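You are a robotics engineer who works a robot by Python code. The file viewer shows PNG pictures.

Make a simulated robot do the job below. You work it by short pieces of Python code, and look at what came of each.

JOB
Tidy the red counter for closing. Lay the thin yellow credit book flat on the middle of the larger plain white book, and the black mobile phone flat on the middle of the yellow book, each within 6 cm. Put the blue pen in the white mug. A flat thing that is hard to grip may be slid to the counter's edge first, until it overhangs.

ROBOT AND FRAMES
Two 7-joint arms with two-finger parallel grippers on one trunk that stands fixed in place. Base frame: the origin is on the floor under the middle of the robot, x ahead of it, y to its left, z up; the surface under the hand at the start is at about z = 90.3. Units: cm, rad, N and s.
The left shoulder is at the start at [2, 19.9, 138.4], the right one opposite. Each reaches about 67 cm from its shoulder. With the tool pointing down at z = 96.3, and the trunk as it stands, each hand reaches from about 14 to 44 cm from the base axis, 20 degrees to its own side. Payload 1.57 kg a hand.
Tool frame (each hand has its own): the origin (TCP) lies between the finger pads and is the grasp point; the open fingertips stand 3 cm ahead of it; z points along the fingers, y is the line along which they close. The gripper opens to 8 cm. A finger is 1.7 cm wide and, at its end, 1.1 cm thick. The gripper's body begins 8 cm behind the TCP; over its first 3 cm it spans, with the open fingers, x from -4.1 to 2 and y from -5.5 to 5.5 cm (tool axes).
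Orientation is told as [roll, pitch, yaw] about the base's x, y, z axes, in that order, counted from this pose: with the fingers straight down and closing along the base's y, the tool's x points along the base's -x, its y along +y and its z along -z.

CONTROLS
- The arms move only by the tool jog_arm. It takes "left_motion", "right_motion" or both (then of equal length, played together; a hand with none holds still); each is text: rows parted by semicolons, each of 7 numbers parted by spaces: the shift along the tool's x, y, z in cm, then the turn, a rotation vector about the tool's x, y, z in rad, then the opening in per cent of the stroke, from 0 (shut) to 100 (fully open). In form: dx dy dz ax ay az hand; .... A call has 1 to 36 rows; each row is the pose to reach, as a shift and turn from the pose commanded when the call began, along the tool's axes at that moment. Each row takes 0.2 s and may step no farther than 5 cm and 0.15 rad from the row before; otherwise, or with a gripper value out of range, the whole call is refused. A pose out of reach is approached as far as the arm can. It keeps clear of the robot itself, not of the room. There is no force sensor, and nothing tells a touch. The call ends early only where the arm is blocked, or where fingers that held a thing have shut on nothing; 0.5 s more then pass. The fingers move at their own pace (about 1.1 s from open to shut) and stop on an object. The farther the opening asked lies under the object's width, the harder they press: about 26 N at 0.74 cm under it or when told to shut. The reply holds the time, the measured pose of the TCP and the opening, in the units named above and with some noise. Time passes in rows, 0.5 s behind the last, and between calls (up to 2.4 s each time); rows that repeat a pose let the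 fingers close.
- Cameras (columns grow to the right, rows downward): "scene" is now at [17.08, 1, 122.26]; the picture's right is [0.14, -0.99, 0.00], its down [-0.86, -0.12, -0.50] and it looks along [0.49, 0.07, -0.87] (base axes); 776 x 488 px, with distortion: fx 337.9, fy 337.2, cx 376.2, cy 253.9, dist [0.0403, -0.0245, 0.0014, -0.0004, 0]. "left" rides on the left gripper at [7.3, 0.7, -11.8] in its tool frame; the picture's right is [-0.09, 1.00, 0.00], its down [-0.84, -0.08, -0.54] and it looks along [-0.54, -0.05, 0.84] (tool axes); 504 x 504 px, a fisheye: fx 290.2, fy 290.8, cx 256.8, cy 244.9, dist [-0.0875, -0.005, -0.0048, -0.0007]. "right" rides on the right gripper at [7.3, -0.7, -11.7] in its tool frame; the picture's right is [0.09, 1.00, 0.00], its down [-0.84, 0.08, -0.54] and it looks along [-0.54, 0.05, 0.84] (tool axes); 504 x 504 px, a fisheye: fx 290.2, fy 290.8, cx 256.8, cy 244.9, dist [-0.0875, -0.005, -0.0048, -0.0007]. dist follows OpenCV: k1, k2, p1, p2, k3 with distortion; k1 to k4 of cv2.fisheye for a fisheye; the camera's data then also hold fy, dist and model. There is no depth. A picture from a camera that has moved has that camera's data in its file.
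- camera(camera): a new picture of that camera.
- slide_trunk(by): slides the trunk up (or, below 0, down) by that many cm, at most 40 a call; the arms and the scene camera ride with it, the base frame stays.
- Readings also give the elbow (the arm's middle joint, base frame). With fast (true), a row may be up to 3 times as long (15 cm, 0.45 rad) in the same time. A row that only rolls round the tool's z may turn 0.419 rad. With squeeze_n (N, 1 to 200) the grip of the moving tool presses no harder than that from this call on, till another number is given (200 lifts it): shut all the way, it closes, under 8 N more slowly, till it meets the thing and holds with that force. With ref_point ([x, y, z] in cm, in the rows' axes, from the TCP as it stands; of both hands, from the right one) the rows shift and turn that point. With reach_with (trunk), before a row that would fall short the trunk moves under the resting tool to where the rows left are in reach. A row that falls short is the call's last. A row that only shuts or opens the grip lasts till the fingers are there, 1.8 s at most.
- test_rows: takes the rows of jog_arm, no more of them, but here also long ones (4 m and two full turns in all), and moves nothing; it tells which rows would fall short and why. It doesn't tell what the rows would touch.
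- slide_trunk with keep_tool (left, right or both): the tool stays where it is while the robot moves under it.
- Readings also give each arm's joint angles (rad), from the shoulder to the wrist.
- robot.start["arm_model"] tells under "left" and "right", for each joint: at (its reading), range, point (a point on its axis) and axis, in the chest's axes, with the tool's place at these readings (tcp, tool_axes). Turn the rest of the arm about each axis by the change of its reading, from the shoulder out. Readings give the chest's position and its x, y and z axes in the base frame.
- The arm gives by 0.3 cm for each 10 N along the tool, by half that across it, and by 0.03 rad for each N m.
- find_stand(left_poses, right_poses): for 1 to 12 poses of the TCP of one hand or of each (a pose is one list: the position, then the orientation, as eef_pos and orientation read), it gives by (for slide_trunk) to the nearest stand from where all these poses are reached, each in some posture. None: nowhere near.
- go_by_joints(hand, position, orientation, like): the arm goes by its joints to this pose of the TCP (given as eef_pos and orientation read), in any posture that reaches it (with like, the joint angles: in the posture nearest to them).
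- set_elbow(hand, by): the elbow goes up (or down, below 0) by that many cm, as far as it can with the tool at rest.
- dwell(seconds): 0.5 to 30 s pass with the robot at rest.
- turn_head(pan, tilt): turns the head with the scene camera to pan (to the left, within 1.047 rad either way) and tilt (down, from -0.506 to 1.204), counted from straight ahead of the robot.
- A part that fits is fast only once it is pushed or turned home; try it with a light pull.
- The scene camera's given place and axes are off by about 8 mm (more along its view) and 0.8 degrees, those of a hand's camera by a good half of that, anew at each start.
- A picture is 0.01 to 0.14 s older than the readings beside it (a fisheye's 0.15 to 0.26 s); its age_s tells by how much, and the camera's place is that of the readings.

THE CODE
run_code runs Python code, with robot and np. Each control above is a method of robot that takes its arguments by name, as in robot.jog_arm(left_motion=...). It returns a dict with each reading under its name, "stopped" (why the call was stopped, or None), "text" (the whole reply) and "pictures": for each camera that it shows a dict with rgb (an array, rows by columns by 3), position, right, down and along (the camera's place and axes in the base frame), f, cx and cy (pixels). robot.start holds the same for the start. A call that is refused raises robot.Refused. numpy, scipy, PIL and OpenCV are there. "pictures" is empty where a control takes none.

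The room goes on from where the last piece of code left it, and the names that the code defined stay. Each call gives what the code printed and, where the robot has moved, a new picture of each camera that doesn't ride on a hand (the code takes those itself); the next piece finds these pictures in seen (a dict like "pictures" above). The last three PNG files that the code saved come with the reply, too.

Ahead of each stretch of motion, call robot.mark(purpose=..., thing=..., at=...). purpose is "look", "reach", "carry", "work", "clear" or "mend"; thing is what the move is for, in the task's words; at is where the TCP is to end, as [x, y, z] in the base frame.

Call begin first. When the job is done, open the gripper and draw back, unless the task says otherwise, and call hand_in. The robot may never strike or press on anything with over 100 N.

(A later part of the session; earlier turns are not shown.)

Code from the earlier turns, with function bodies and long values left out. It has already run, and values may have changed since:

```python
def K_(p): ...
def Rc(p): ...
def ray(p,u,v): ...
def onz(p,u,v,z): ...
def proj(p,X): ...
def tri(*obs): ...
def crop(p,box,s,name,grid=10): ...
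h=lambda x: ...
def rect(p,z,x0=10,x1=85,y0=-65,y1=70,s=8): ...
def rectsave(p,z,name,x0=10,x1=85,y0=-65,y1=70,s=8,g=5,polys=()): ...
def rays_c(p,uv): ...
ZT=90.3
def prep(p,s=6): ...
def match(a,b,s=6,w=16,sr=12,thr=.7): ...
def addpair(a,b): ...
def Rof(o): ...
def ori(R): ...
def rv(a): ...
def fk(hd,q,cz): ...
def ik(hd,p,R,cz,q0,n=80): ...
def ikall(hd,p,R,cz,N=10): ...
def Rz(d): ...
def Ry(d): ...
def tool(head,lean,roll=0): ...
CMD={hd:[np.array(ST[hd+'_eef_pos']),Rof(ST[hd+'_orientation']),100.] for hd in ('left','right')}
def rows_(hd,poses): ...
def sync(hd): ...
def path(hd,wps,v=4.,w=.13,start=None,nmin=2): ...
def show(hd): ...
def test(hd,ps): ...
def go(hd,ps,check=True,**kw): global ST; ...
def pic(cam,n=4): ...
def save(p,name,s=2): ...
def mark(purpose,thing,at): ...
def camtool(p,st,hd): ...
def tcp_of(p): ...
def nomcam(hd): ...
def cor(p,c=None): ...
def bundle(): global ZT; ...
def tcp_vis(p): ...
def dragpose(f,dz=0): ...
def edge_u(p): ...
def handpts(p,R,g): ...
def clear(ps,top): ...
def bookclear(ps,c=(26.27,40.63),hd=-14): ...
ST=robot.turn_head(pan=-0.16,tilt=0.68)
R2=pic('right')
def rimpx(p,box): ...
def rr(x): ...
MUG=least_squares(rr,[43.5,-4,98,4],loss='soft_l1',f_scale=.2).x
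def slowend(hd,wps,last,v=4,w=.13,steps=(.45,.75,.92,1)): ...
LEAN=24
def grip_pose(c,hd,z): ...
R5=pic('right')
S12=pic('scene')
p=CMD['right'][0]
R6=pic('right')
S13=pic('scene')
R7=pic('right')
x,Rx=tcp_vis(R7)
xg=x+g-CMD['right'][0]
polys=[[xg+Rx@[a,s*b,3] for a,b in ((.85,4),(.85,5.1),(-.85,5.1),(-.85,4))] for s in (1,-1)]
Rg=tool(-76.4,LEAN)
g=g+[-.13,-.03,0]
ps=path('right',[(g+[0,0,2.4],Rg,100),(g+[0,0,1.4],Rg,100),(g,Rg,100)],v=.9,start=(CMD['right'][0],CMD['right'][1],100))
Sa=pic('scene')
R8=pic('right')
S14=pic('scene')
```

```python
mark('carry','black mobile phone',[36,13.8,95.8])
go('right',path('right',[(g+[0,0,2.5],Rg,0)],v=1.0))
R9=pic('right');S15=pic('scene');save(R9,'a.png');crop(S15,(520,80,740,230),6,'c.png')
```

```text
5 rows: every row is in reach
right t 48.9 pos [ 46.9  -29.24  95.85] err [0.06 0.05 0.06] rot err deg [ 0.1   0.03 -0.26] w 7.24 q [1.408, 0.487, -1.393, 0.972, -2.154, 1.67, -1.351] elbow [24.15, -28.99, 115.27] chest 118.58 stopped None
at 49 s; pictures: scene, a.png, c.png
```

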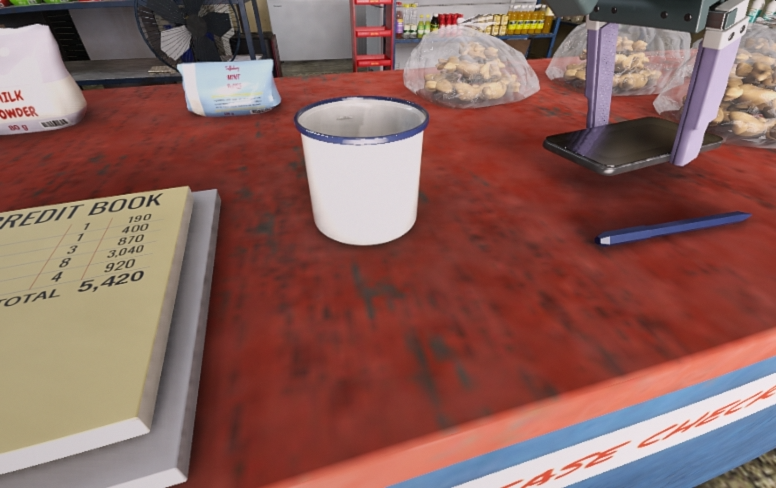

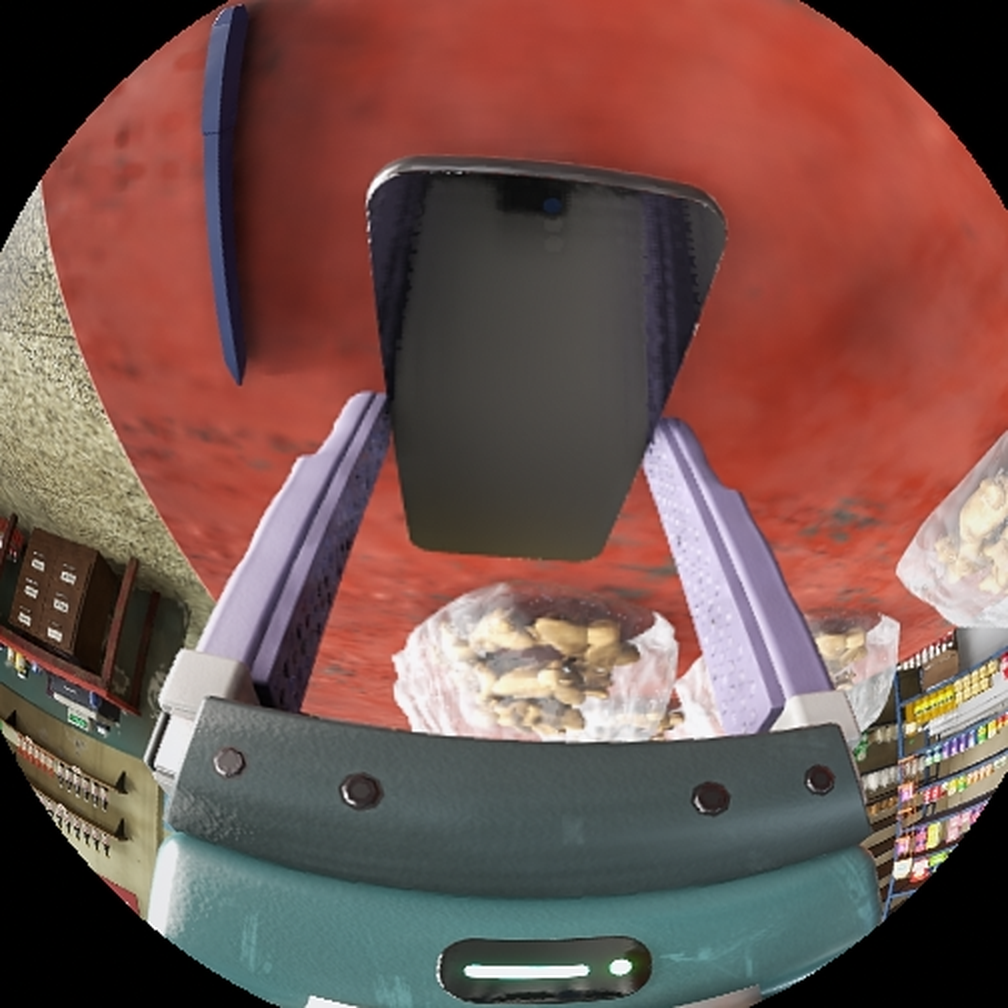

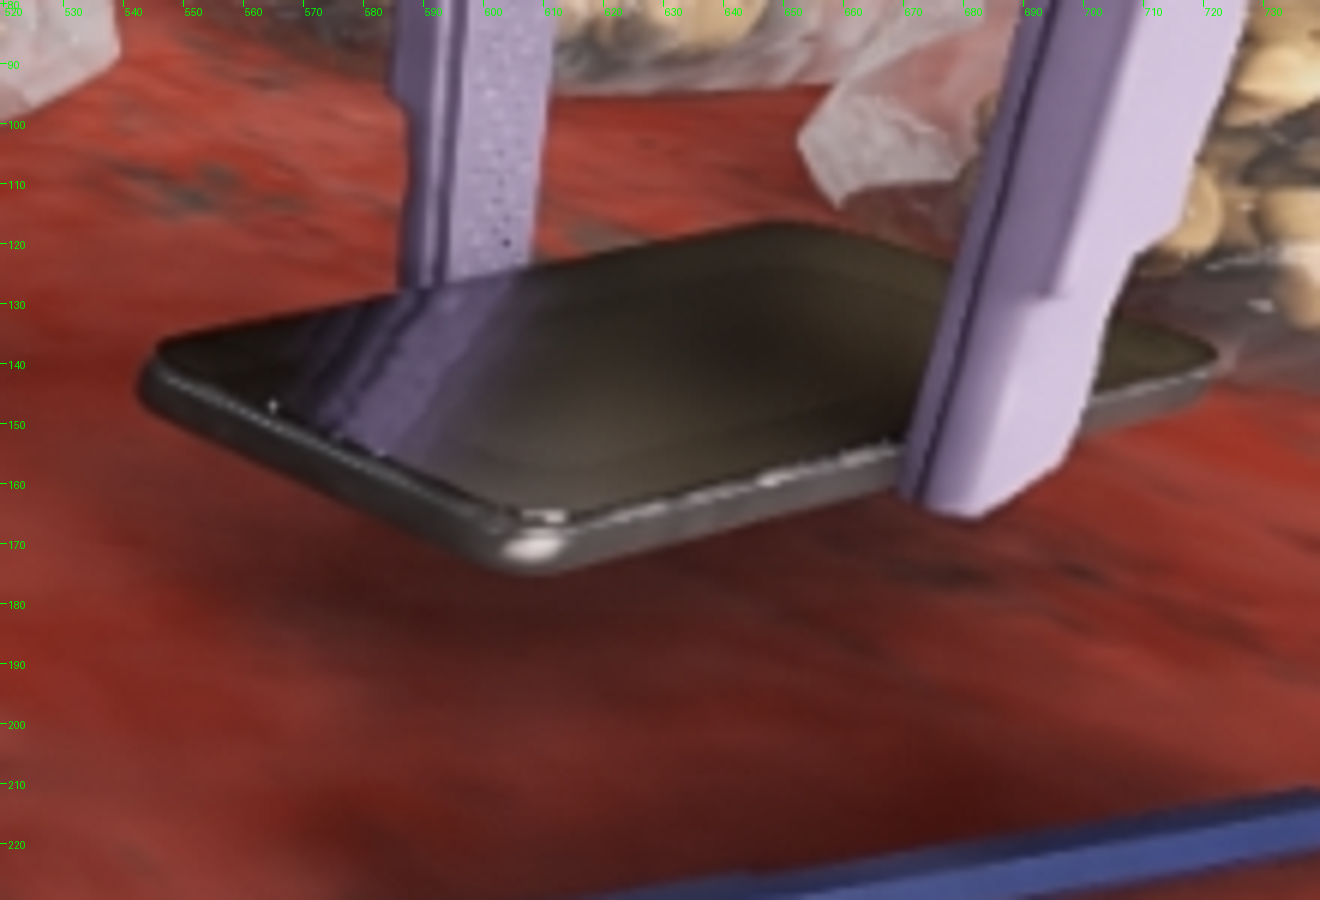

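```python
Rf=tool(7.8,LEAN);f=np.r_[36.19,14.1,g[2]+2.42]-.87*Rz(7.8)[:,0]
ps=path('right',[([43.5,-24,101.5],tool(-62,LEAN),0),([38.5,-14,104.3],tool(-42,LEAN),0),([36,0,104.3],tool(-14,LEAN),0),(f+[0,-4,6.5],tool(4,LEAN),0),(f+[0,0,1.6],Rf,0)],v=3,w=.11)
ps+=[(f+[0,0,z],Rf,0) for z in (.85,.35,.1,0)]
def mugclear(ps):
    out=[]
    for p,R,_ in ps:
        hd=np.degrees(np.arctan2(R[1,2],R[0,2]));X=np.array([[a+.87,b,-3.2] for a in np.linspace(-7.6,7.6,9) for b in (-3.6,0,3.6)])@Rz(hd).T+p
        X=np.r_[X,handpts(p,R,91)];out.append(np.hypot(np.maximum(np.linalg.norm(X[:,:2]-MUG[:2],axis=1)-4.6,0),np.maximum(X[:,2]-98.3,0)).min())
    return np.array(out)
print(mugclear(ps));assert mugclear(ps).min()>2
mark('carry','black mobile phone',f);go('right',ps)
R10=pic('right');L10=pic('left');save(R10,'a.png');save(L10,'b.png')
```

```text
[ 7.18  7.12  7.9   6.59  4.77  3.92  3.84  3.04  2.8   2.8   2.8   2.8
  2.75  2.37  3.98  6.96  8.88  9.92 10.39 10.39 10.39 10.39 10.39]
23 rows: every row is in reach
right t 53.6 pos [35.4  13.98 95.84] err [ 0.07 -0.    0.13] rot err deg [ 0.01 -0.06 -0.41] w 7.24 q [1.503, -0.36, -1.651, 1.166, -2.025, 1.431, -1.696] elbow [23.09, -9.24, 117.02] chest 118.52 stopped None
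at 54 s; pictures: scene, a.png, b.png
```

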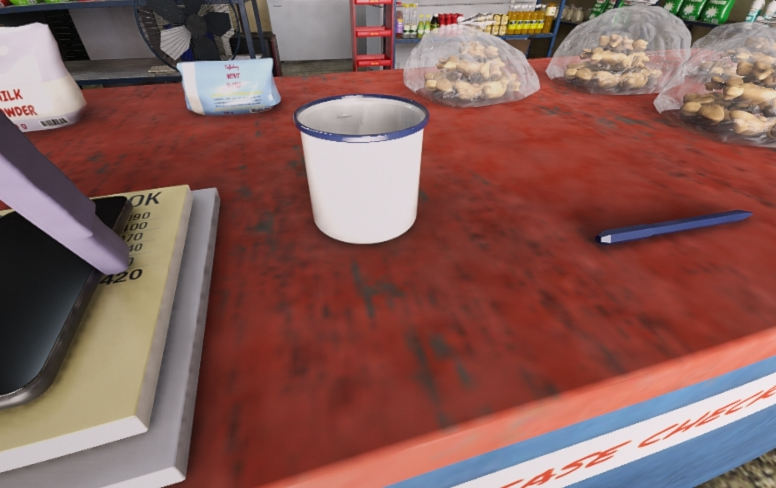

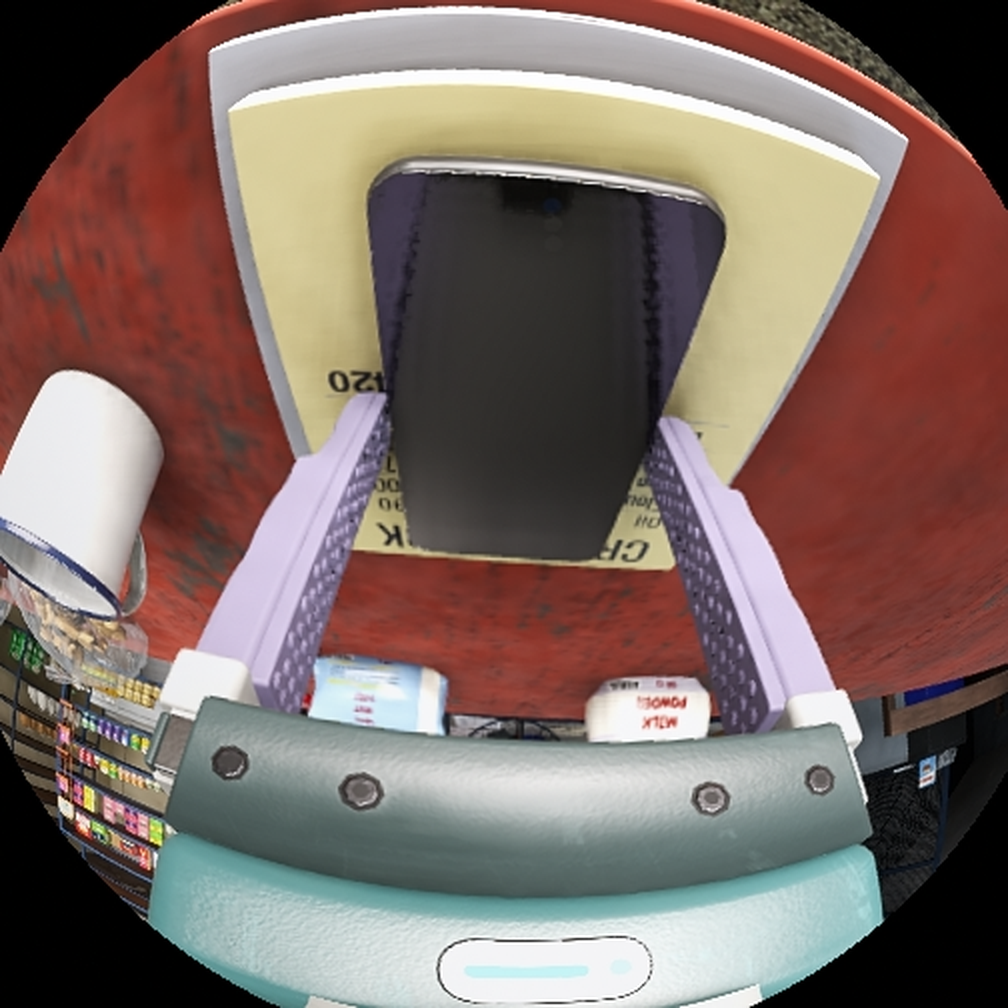

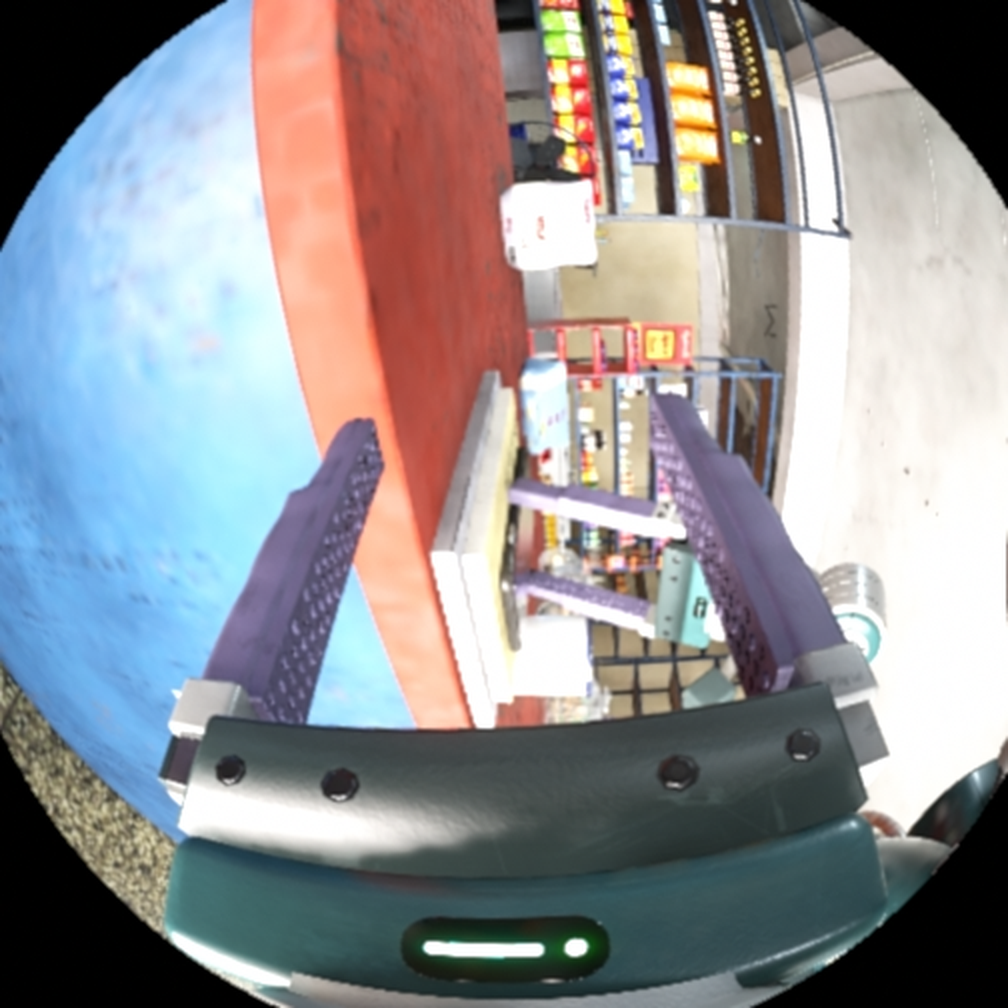

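```python
S15['e']=S12['e'];Sb=cor(S15)
print(tri((Sb,751.5,214.3),(cor(R9),h(240),h(385))),tri((Sb,597,240),(cor(R9),h(238),h(7))),tri((cor(R2),h(198),h(328)),(cor(R5),h(231),h(391))),tri((cor(R2),h(443),h(307)),(Sb,597,240)))
cap=np.array([36.6,-20.0]);tipP=np.array([37.65,-33.8]);pd_=(tipP-cap)/np.linalg.norm(tipP-cap);PHD=np.degrees(np.arctan2(pd_[1],pd_[0]))
gp=np.r_[cap+3.8*pd_+[.08,0],90.62]
Rn=tool(PHD,24);gn=np.r_[gp[:2]-.8*pd_,93.3]
loc=lambda X:Rn.T@(np.array(X)-gn)
tipL=loc(np.r_[tipP+[.08,0],90.62]);capL=loc(np.r_[cap+[.08,0],90.62])
def penpose(tip,alpha,hd=PHD):
    R=tool(hd,24-alpha);return (np.array(tip)-R@tipL,R,0)
A=[(f,Rf,100)]+path('right',[(f+[0,0,2.2],Rf,100),(f+[0,-4,7],tool(2,24),90),([35.5,-3,104.5],tool(-30,22),60),([36.3,-16,103],tool(-65,22),42),(gn+[0,0,3],Rn,40)],v=4,w=.13,start=(f,Rf,100))
A+=[(gn+[0,0,z],Rn,40) for z in (1.7,.7,.2,0)]
tf=np.array([43.55,-6.2,91.2]);ax=Rz(PHD)@np.array([np.cos(np.radians(66)),0,-np.sin(np.radians(66))])
B=path('right',[(gn+[0,0,3.5],Rn,0),penpose([40,-25,98.5],25),penpose([43,-11,100.8],55),penpose([43.4,-4,100],66)],v=3.5,w=.12,start=(gn,Rn,0))
C_=path('right',[penpose(tf-5*ax,66),penpose(tf,66)],v=1.6,start=B[-1])
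def mc(ps):
    return np.array([np.hypot(np.maximum(np.linalg.norm(X[:,:2]-MUG[:2],axis=1)-4.6,0),np.maximum(X[:,2]-98.3,0)).min() for X in [handpts(*a) for a in ps]])
print(mc(A),mc(B),mc(C_))
for p,R,_ in B+C_: print(p,p+R@tipL,p+R@capL)
test('right',A[::2]+[A[-1]]+B[::2]+[B[-1]]+C_[::2]+[C_[-1]])
```

```text
(array([ 37.79, -34.37,  90.35]), [np.float64(0.08), np.float64(0.08)]) (array([ 36.79, -20.19,  90.4 ]), [np.float64(0.04), np.float64(0.04)]) (array([ 37.76, -33.98,  90.54]), [np.float64(0.06), np.float64(0.06)]) (array([ 36.66, -20.04,  90.49]), [np.float64(0.03), np.float64(0.03)])
[10.05 10.05  9.53  7.39  5.52  4.73  4.58  4.28  3.53  3.03  3.07  4.17
  6.26  8.27  7.24  4.8   3.74  2.78  2.28  2.16  2.14] [ 2.55  4.58  8.28 11.05  9.28  7.84  7.4   8.12  8.92  9.74  9.95  9.96
  9.89] [9.32 8.18 6.71 5.25 3.85 2.54 1.57 1.09]
[ 36.91 -22.99  94.62] [ 37.73 -33.8   91.94] [ 36.68 -20.    91.94]
[ 36.92 -22.97  97.26] [ 37.74 -33.77  94.57] [ 36.69 -19.97  94.59]
[ 37.37 -21.72 100.3 ] [ 38.18 -32.26  96.69] [ 37.13 -18.51  97.89]
[ 38.01 -19.98 102.31] [ 38.77 -30.03  97.51] [ 37.75 -16.51 100.29]
[ 38.66 -18.21 103.93] [ 39.38 -27.63  97.98] [ 38.38 -14.53 102.32]
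[ 39.33 -16.36 105.49] [ 39.99 -25.03  98.49] [ 39.04 -12.52 104.32]
[ 40.1  -14.45 107.22] [ 40.69 -22.26  99.26] [ 39.8  -10.5  106.51]
[ 40.94 -12.53 108.89] [ 41.46 -19.36 100.08] [ 40.64  -8.52 108.65]
[ 41.75 -10.5  110.27] [ 42.19 -16.27 100.72] [ 41.44  -6.49 110.49]
[ 42.43  -8.26 111.09] [ 42.78 -12.89 100.94] [ 42.13  -4.31 111.78]
[ 42.89  -5.67 111.21] [ 43.15  -9.09 100.59] [ 42.6   -1.82 112.35]
[ 43.15  -3.29 111.12] [ 43.34  -5.74 100.22] [ 42.87   0.44 112.6 ]
[ 43.25  -2.04 110.99] [ 43.4  -4.  100. ] [ 42.97   1.61 112.64]
[ 43.25  -2.05 110.42] [43.4  -4.   99.43] [ 42.97   1.61 112.07]
[ 43.25  -2.08 109.28] [43.4  -4.03 98.28] [ 42.97   1.58 110.93]
[ 43.25  -2.15 107.81] [43.4  -4.1  96.82] [ 42.97   1.51 109.46]
[ 43.25  -2.26 106.35] [43.4  -4.22 95.36] [ 42.97   1.39 108.  ]
[ 43.28  -2.67 104.95] [43.42 -4.62 93.95] [ 43.     0.99 106.6 ]
[ 43.33  -3.32 103.63] [43.48 -5.27 92.64] [ 43.05   0.34 105.28]
[ 43.38  -3.92 102.66] [43.52 -5.88 91.67] [ 43.1   -0.27 104.32]
[ 43.4   -4.24 102.19] [43.55 -6.2  91.2 ] [ 43.12  -0.59 103.84]
25 rows: every row is in reach
at 54 s; pictures: scene
```

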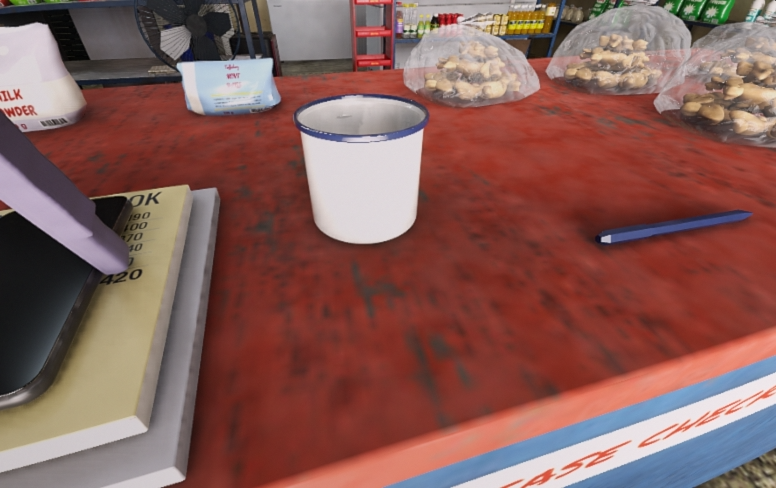

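```python
mark('clear','black mobile phone',f);go('right',A[:1],check=False)
assert ST['right_width']>7.8
mark('reach','blue pen',gn);go('right',A[1:])
R11=pic('right');save(R11,'b.png')
if abs(ST['right_eef_pos'][2]-gn[2])<.4: go('right',[(gn,Rn,0)],check=False)
R12=pic('right');S16=pic('scene');save(R12,'a.png');crop(S16,(560,150,776,280),6,'c.png')
```

```text
right t 54.4 pos [35.27 14.03 95.82] err [-0.06  0.05  0.11] rot err deg [-0.01  0.05  0.11] w 8.0 q [1.503, -0.358, -1.651, 1.169, -2.025, 1.428, -1.702] elbow [23.37, -9.04, 116.73] chest 118.52 stopped None
20 rows: every row is in reach
right t 58.8 pos [ 36.94 -23.03  93.43] err [ 0.03 -0.04  0.13] rot err deg [-0.19  0.09  0.  ] w 3.16 q [1.587, 0.606, -1.829, 1.637, -1.813, 1.67, -0.599] elbow [23.1, -31.41, 117.99] chest 118.25 stopped None
right t 60.2 pos [ 36.99 -23.01  93.42] err [ 0.08 -0.02  0.12] rot err deg [-0.17 -0.07 -0.04] w 0.94 q [1.587, 0.604, -1.829, 1.637, -1.815, 1.67, -0.597] elbow [23.1, -31.41, 117.99] chest 118.24 stopped None
at 60 s; pictures: scene, b.png, a.png, c.png
```

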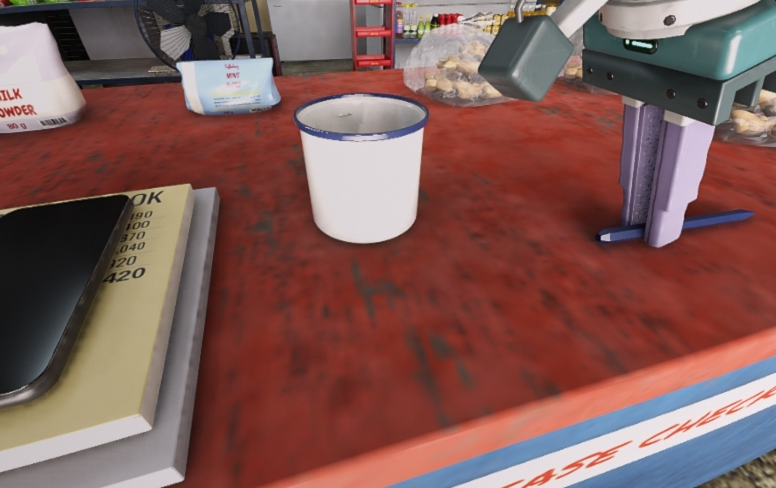

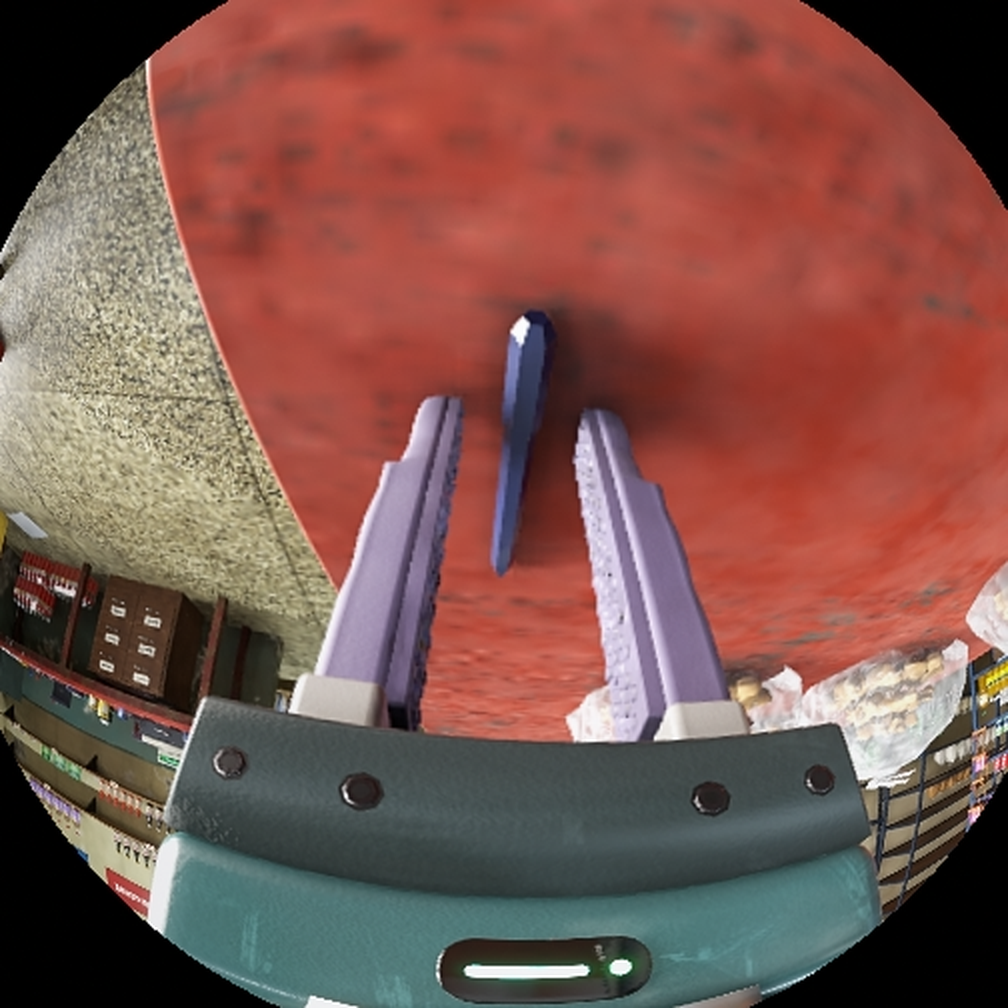

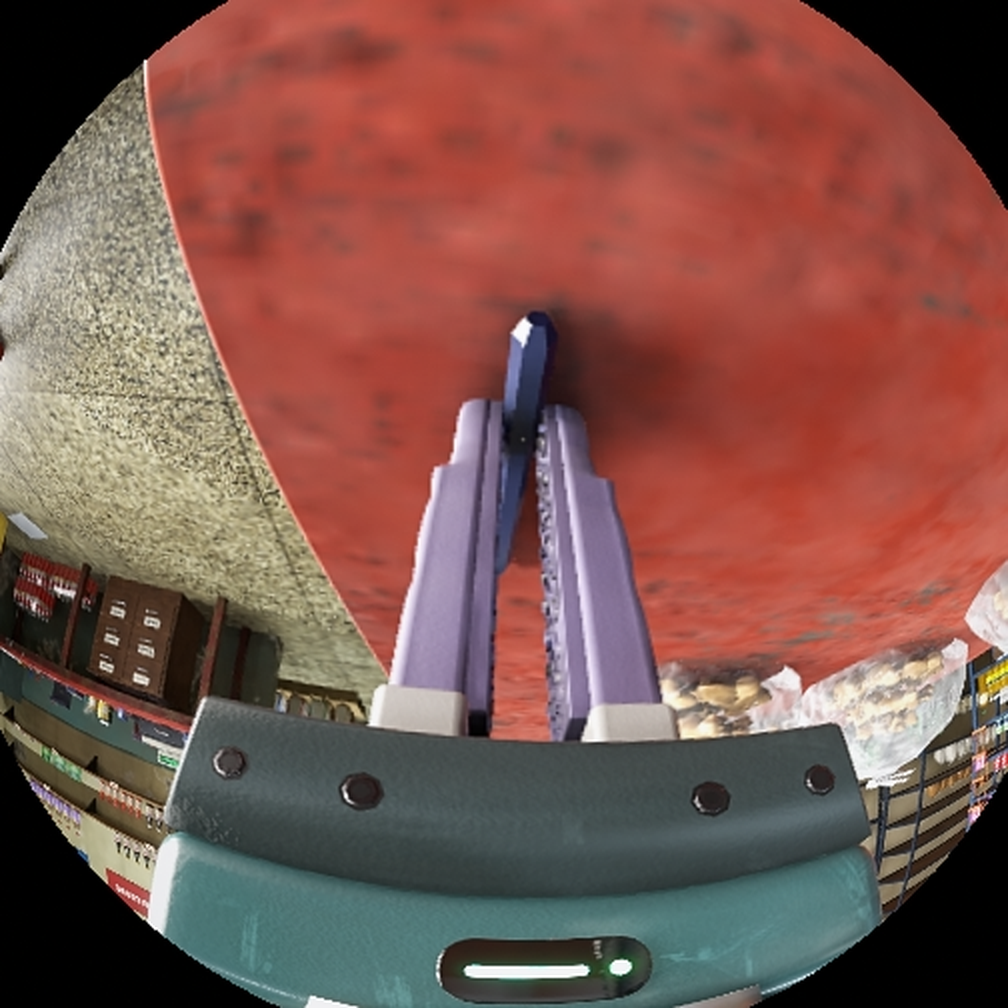

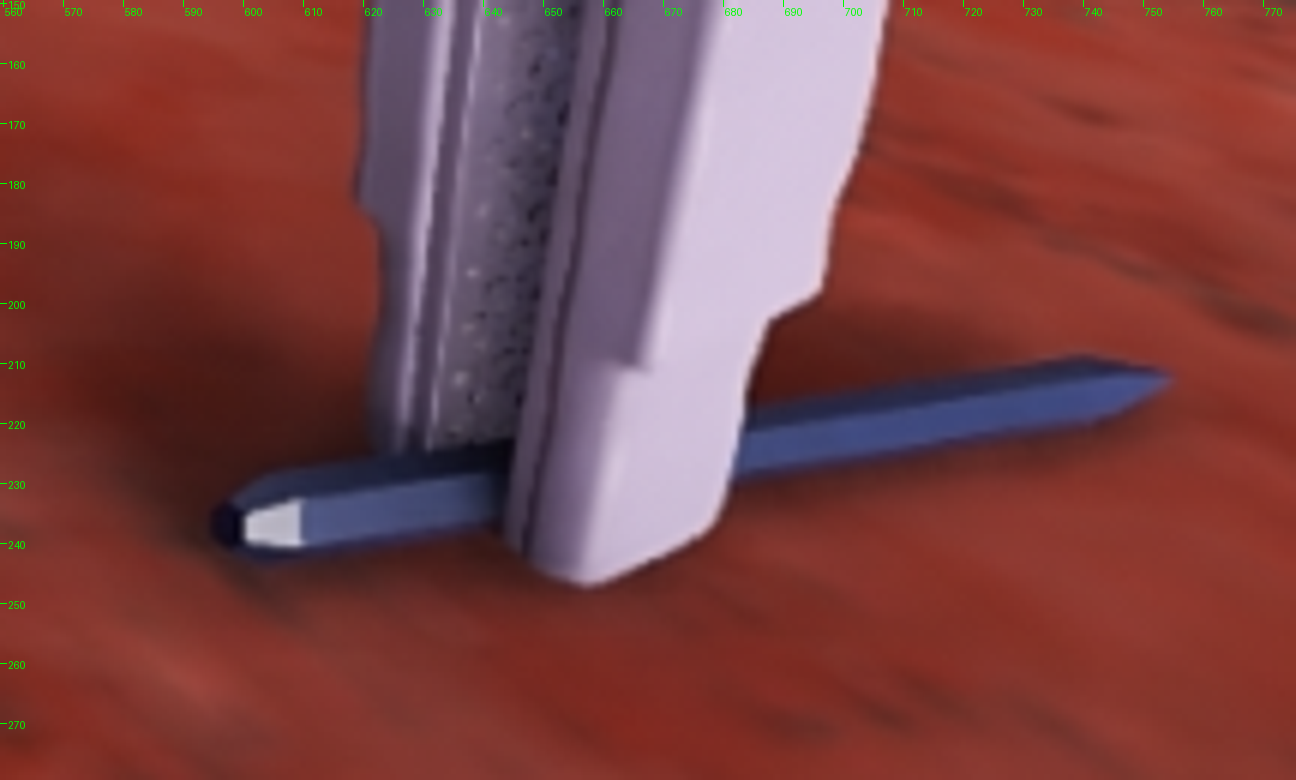

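```python
B=path('right',[(gn+[0,0,3.5],Rn,0),penpose([40,-25,98.5],25),penpose([43,-11,100.8],55),penpose([43.4,-4,100],66)],v=3,w=.11)
mark('carry','blue pen',penpose(tf,66)[0]);go('right',B)
R13=pic('right');S17=pic('scene');S17['e']=S12['e'];save(R13,'a.png');crop(S17,(270,0,460,160),6,'c.png')
x,Rx=tcp_vis(R13);print(x+Rx@tipL,proj(cor(S17),x+Rx@tipL),proj(cor(R13),[x+Rx@tipL,x+Rx@capL,[43.39,-4.57,90.6]])*2)
```

```text
14 rows: every row is in reach
right t 63.5 pos [ 43.15  -2.06 111.05] err [-0.1  -0.02  0.06] rot err deg [ 0.01 -0.21 -0.2 ] w 0.94 q [1.468, 0.264, -0.845, 0.96, -1.456, 1.662, -0.929] elbow [25.58, -24.24, 117.56] chest 118.16 stopped None
[ 43.25  -4.19 100.02] [[354.    74.38]] [[499.36 576.23]
 [535.23 313.1 ]
 [495.51 584.37]]
at 63 s; pictures: scene, a.png, c.png
```

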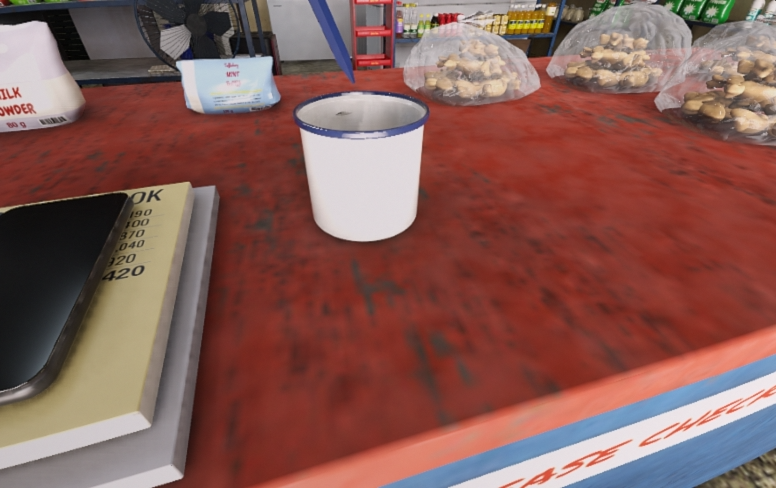

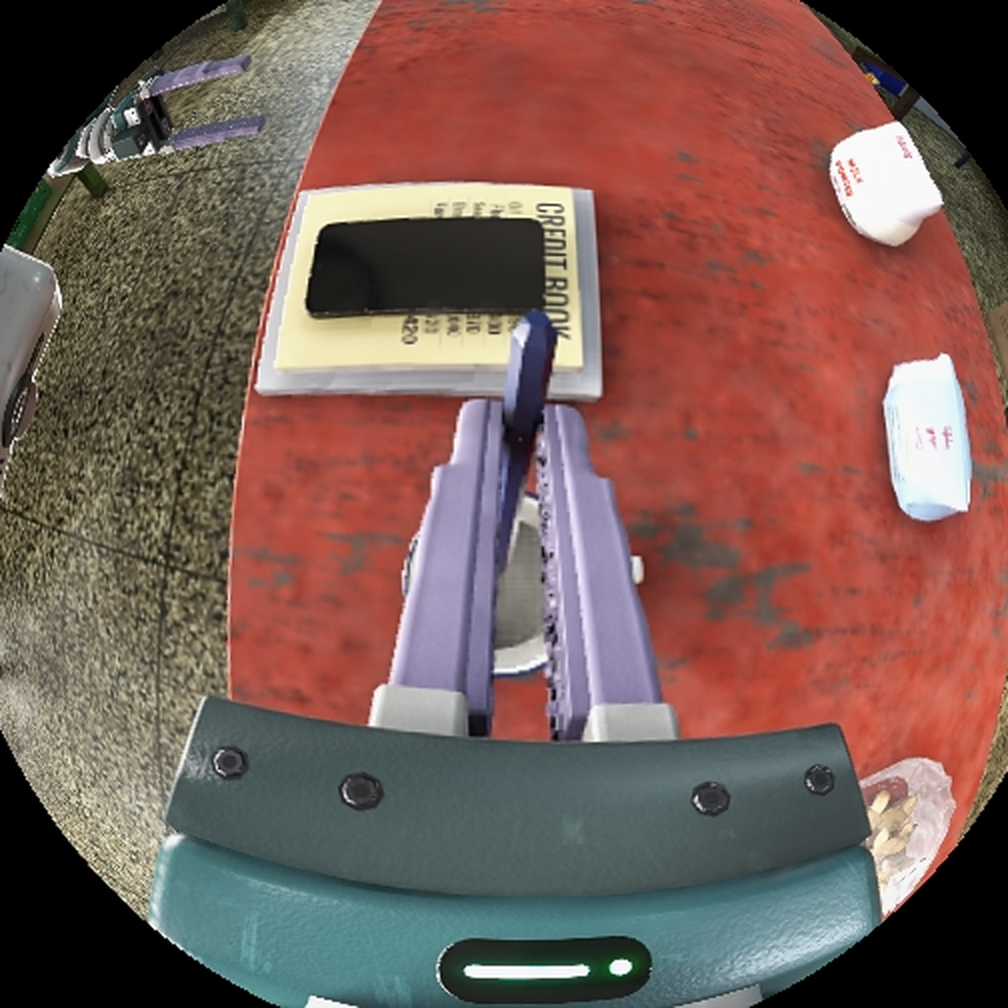

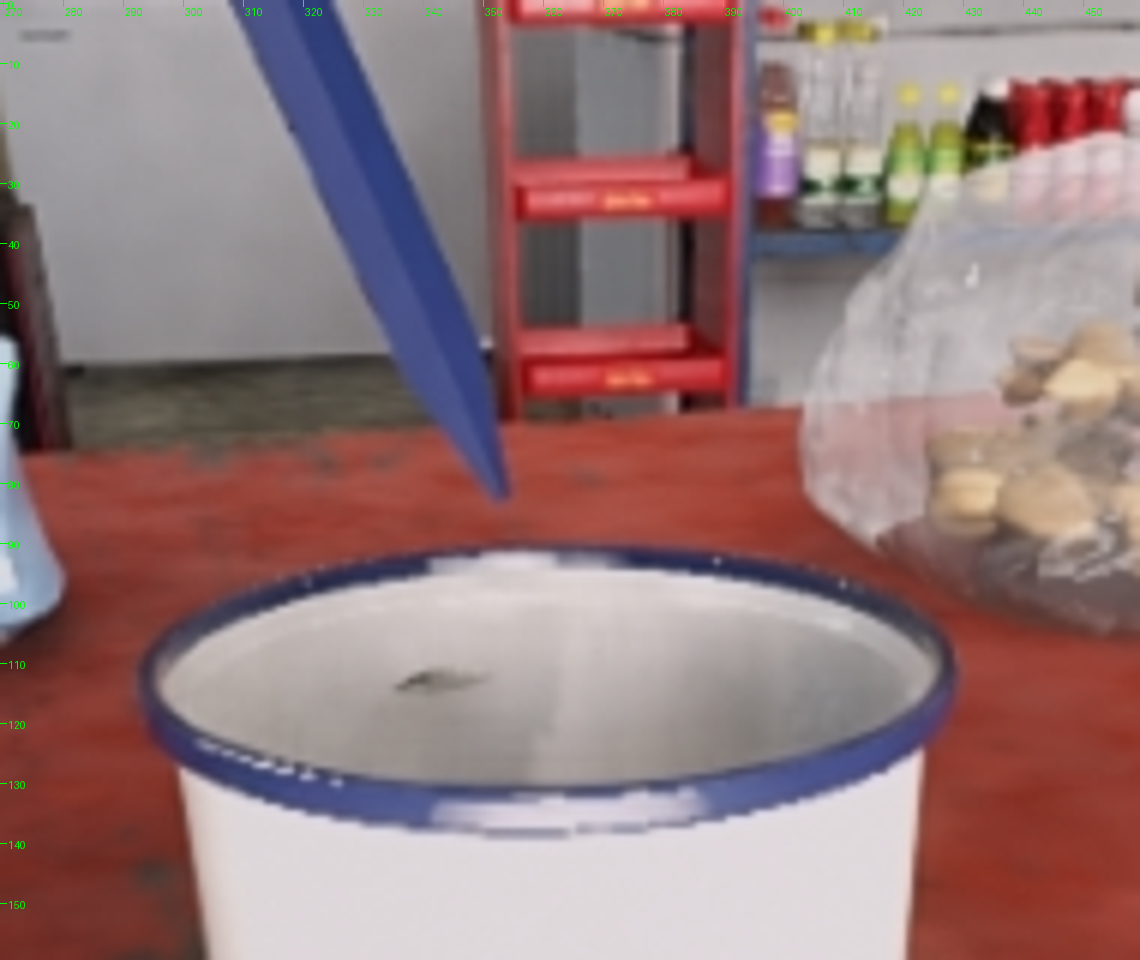

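```python
tf=np.array([43.65,-6.3,91.35]);e=penpose(tf,66)
mark('carry','blue pen',e[0])
go('right',path('right',[penpose(tf-5*ax,66),e],v=1.5))
out=np.array([40,-15,109.])
mark('clear','blue pen',out)
go('right',[(e[0],e[1],35)]+path('right',[(e[0]-4*e[1][:,2],e[1],42),(out,tool(PHD,-32),100)],v=3,start=(e[0],e[1],35)))
R14=pic('right');S18=pic('scene');S18['e']=S12['e'];save(R14,'a.png')
rectsave(cor(R13),ZT+2.4,'b.png',20,52,0,30,28,2)
```

```text
8 rows: every row is in reach
right t 65.5 pos [ 43.56  -4.39 102.47] err [ 0.06 -0.05  0.13] rot err deg [-0.1  -0.18 -0.28] w 0.94 q [1.253, 0.358, -0.874, 1.042, -1.489, 1.543, -1.063] elbow [24.58, -26.48, 112.73] chest 118.15 stopped None
8 rows: every row is in reach
right t 68.1 pos [ 40.08 -15.08 109.17] err [ 0.08 -0.08  0.17] rot err deg [-0.08 -0.1  -0.18] w 7.94 q [1.396, 0.639, -0.838, 1.258, -1.412, 1.833, -0.969] elbow [22.1, -32.84, 116.41] chest 118.15 stopped None
at 68 s; pictures: scene, a.png, b.png
```

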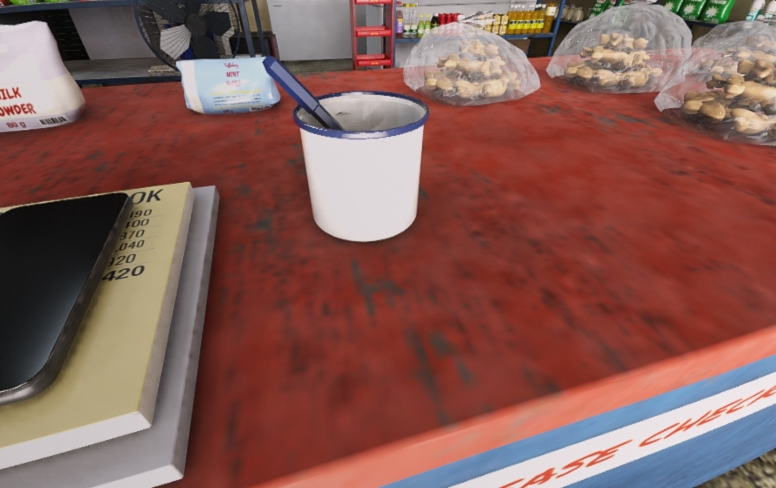

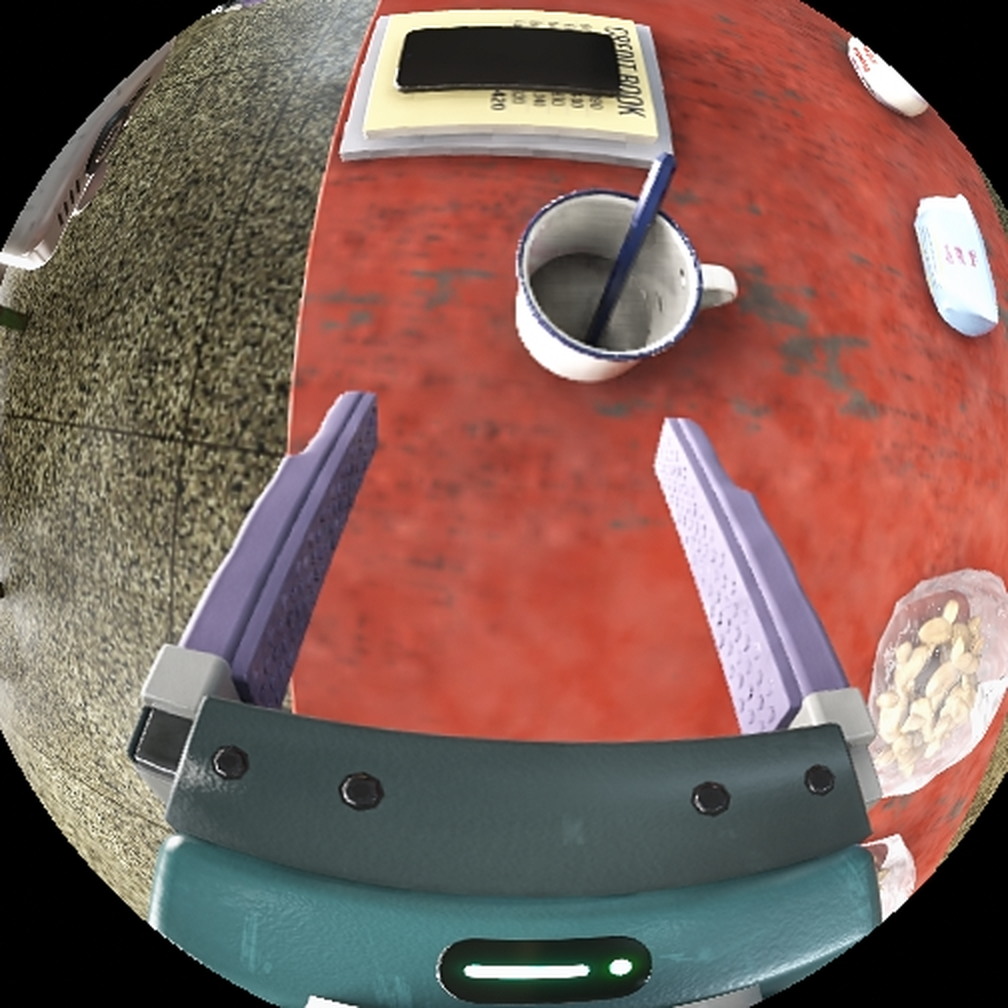

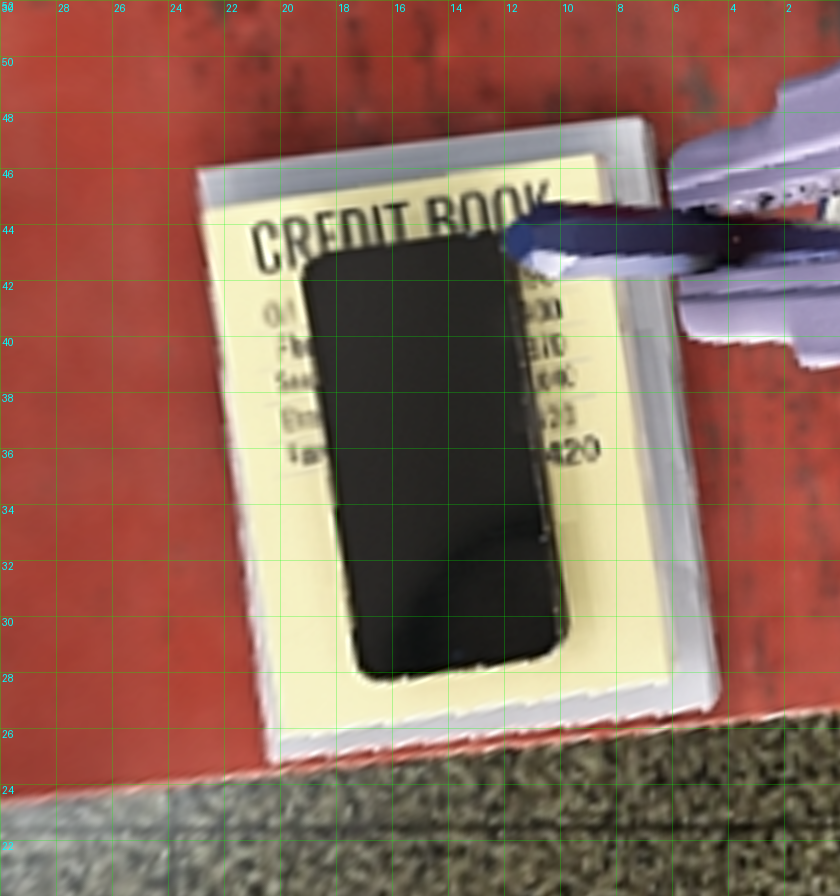

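Request:
hand_in()

```text
Handed in.
```

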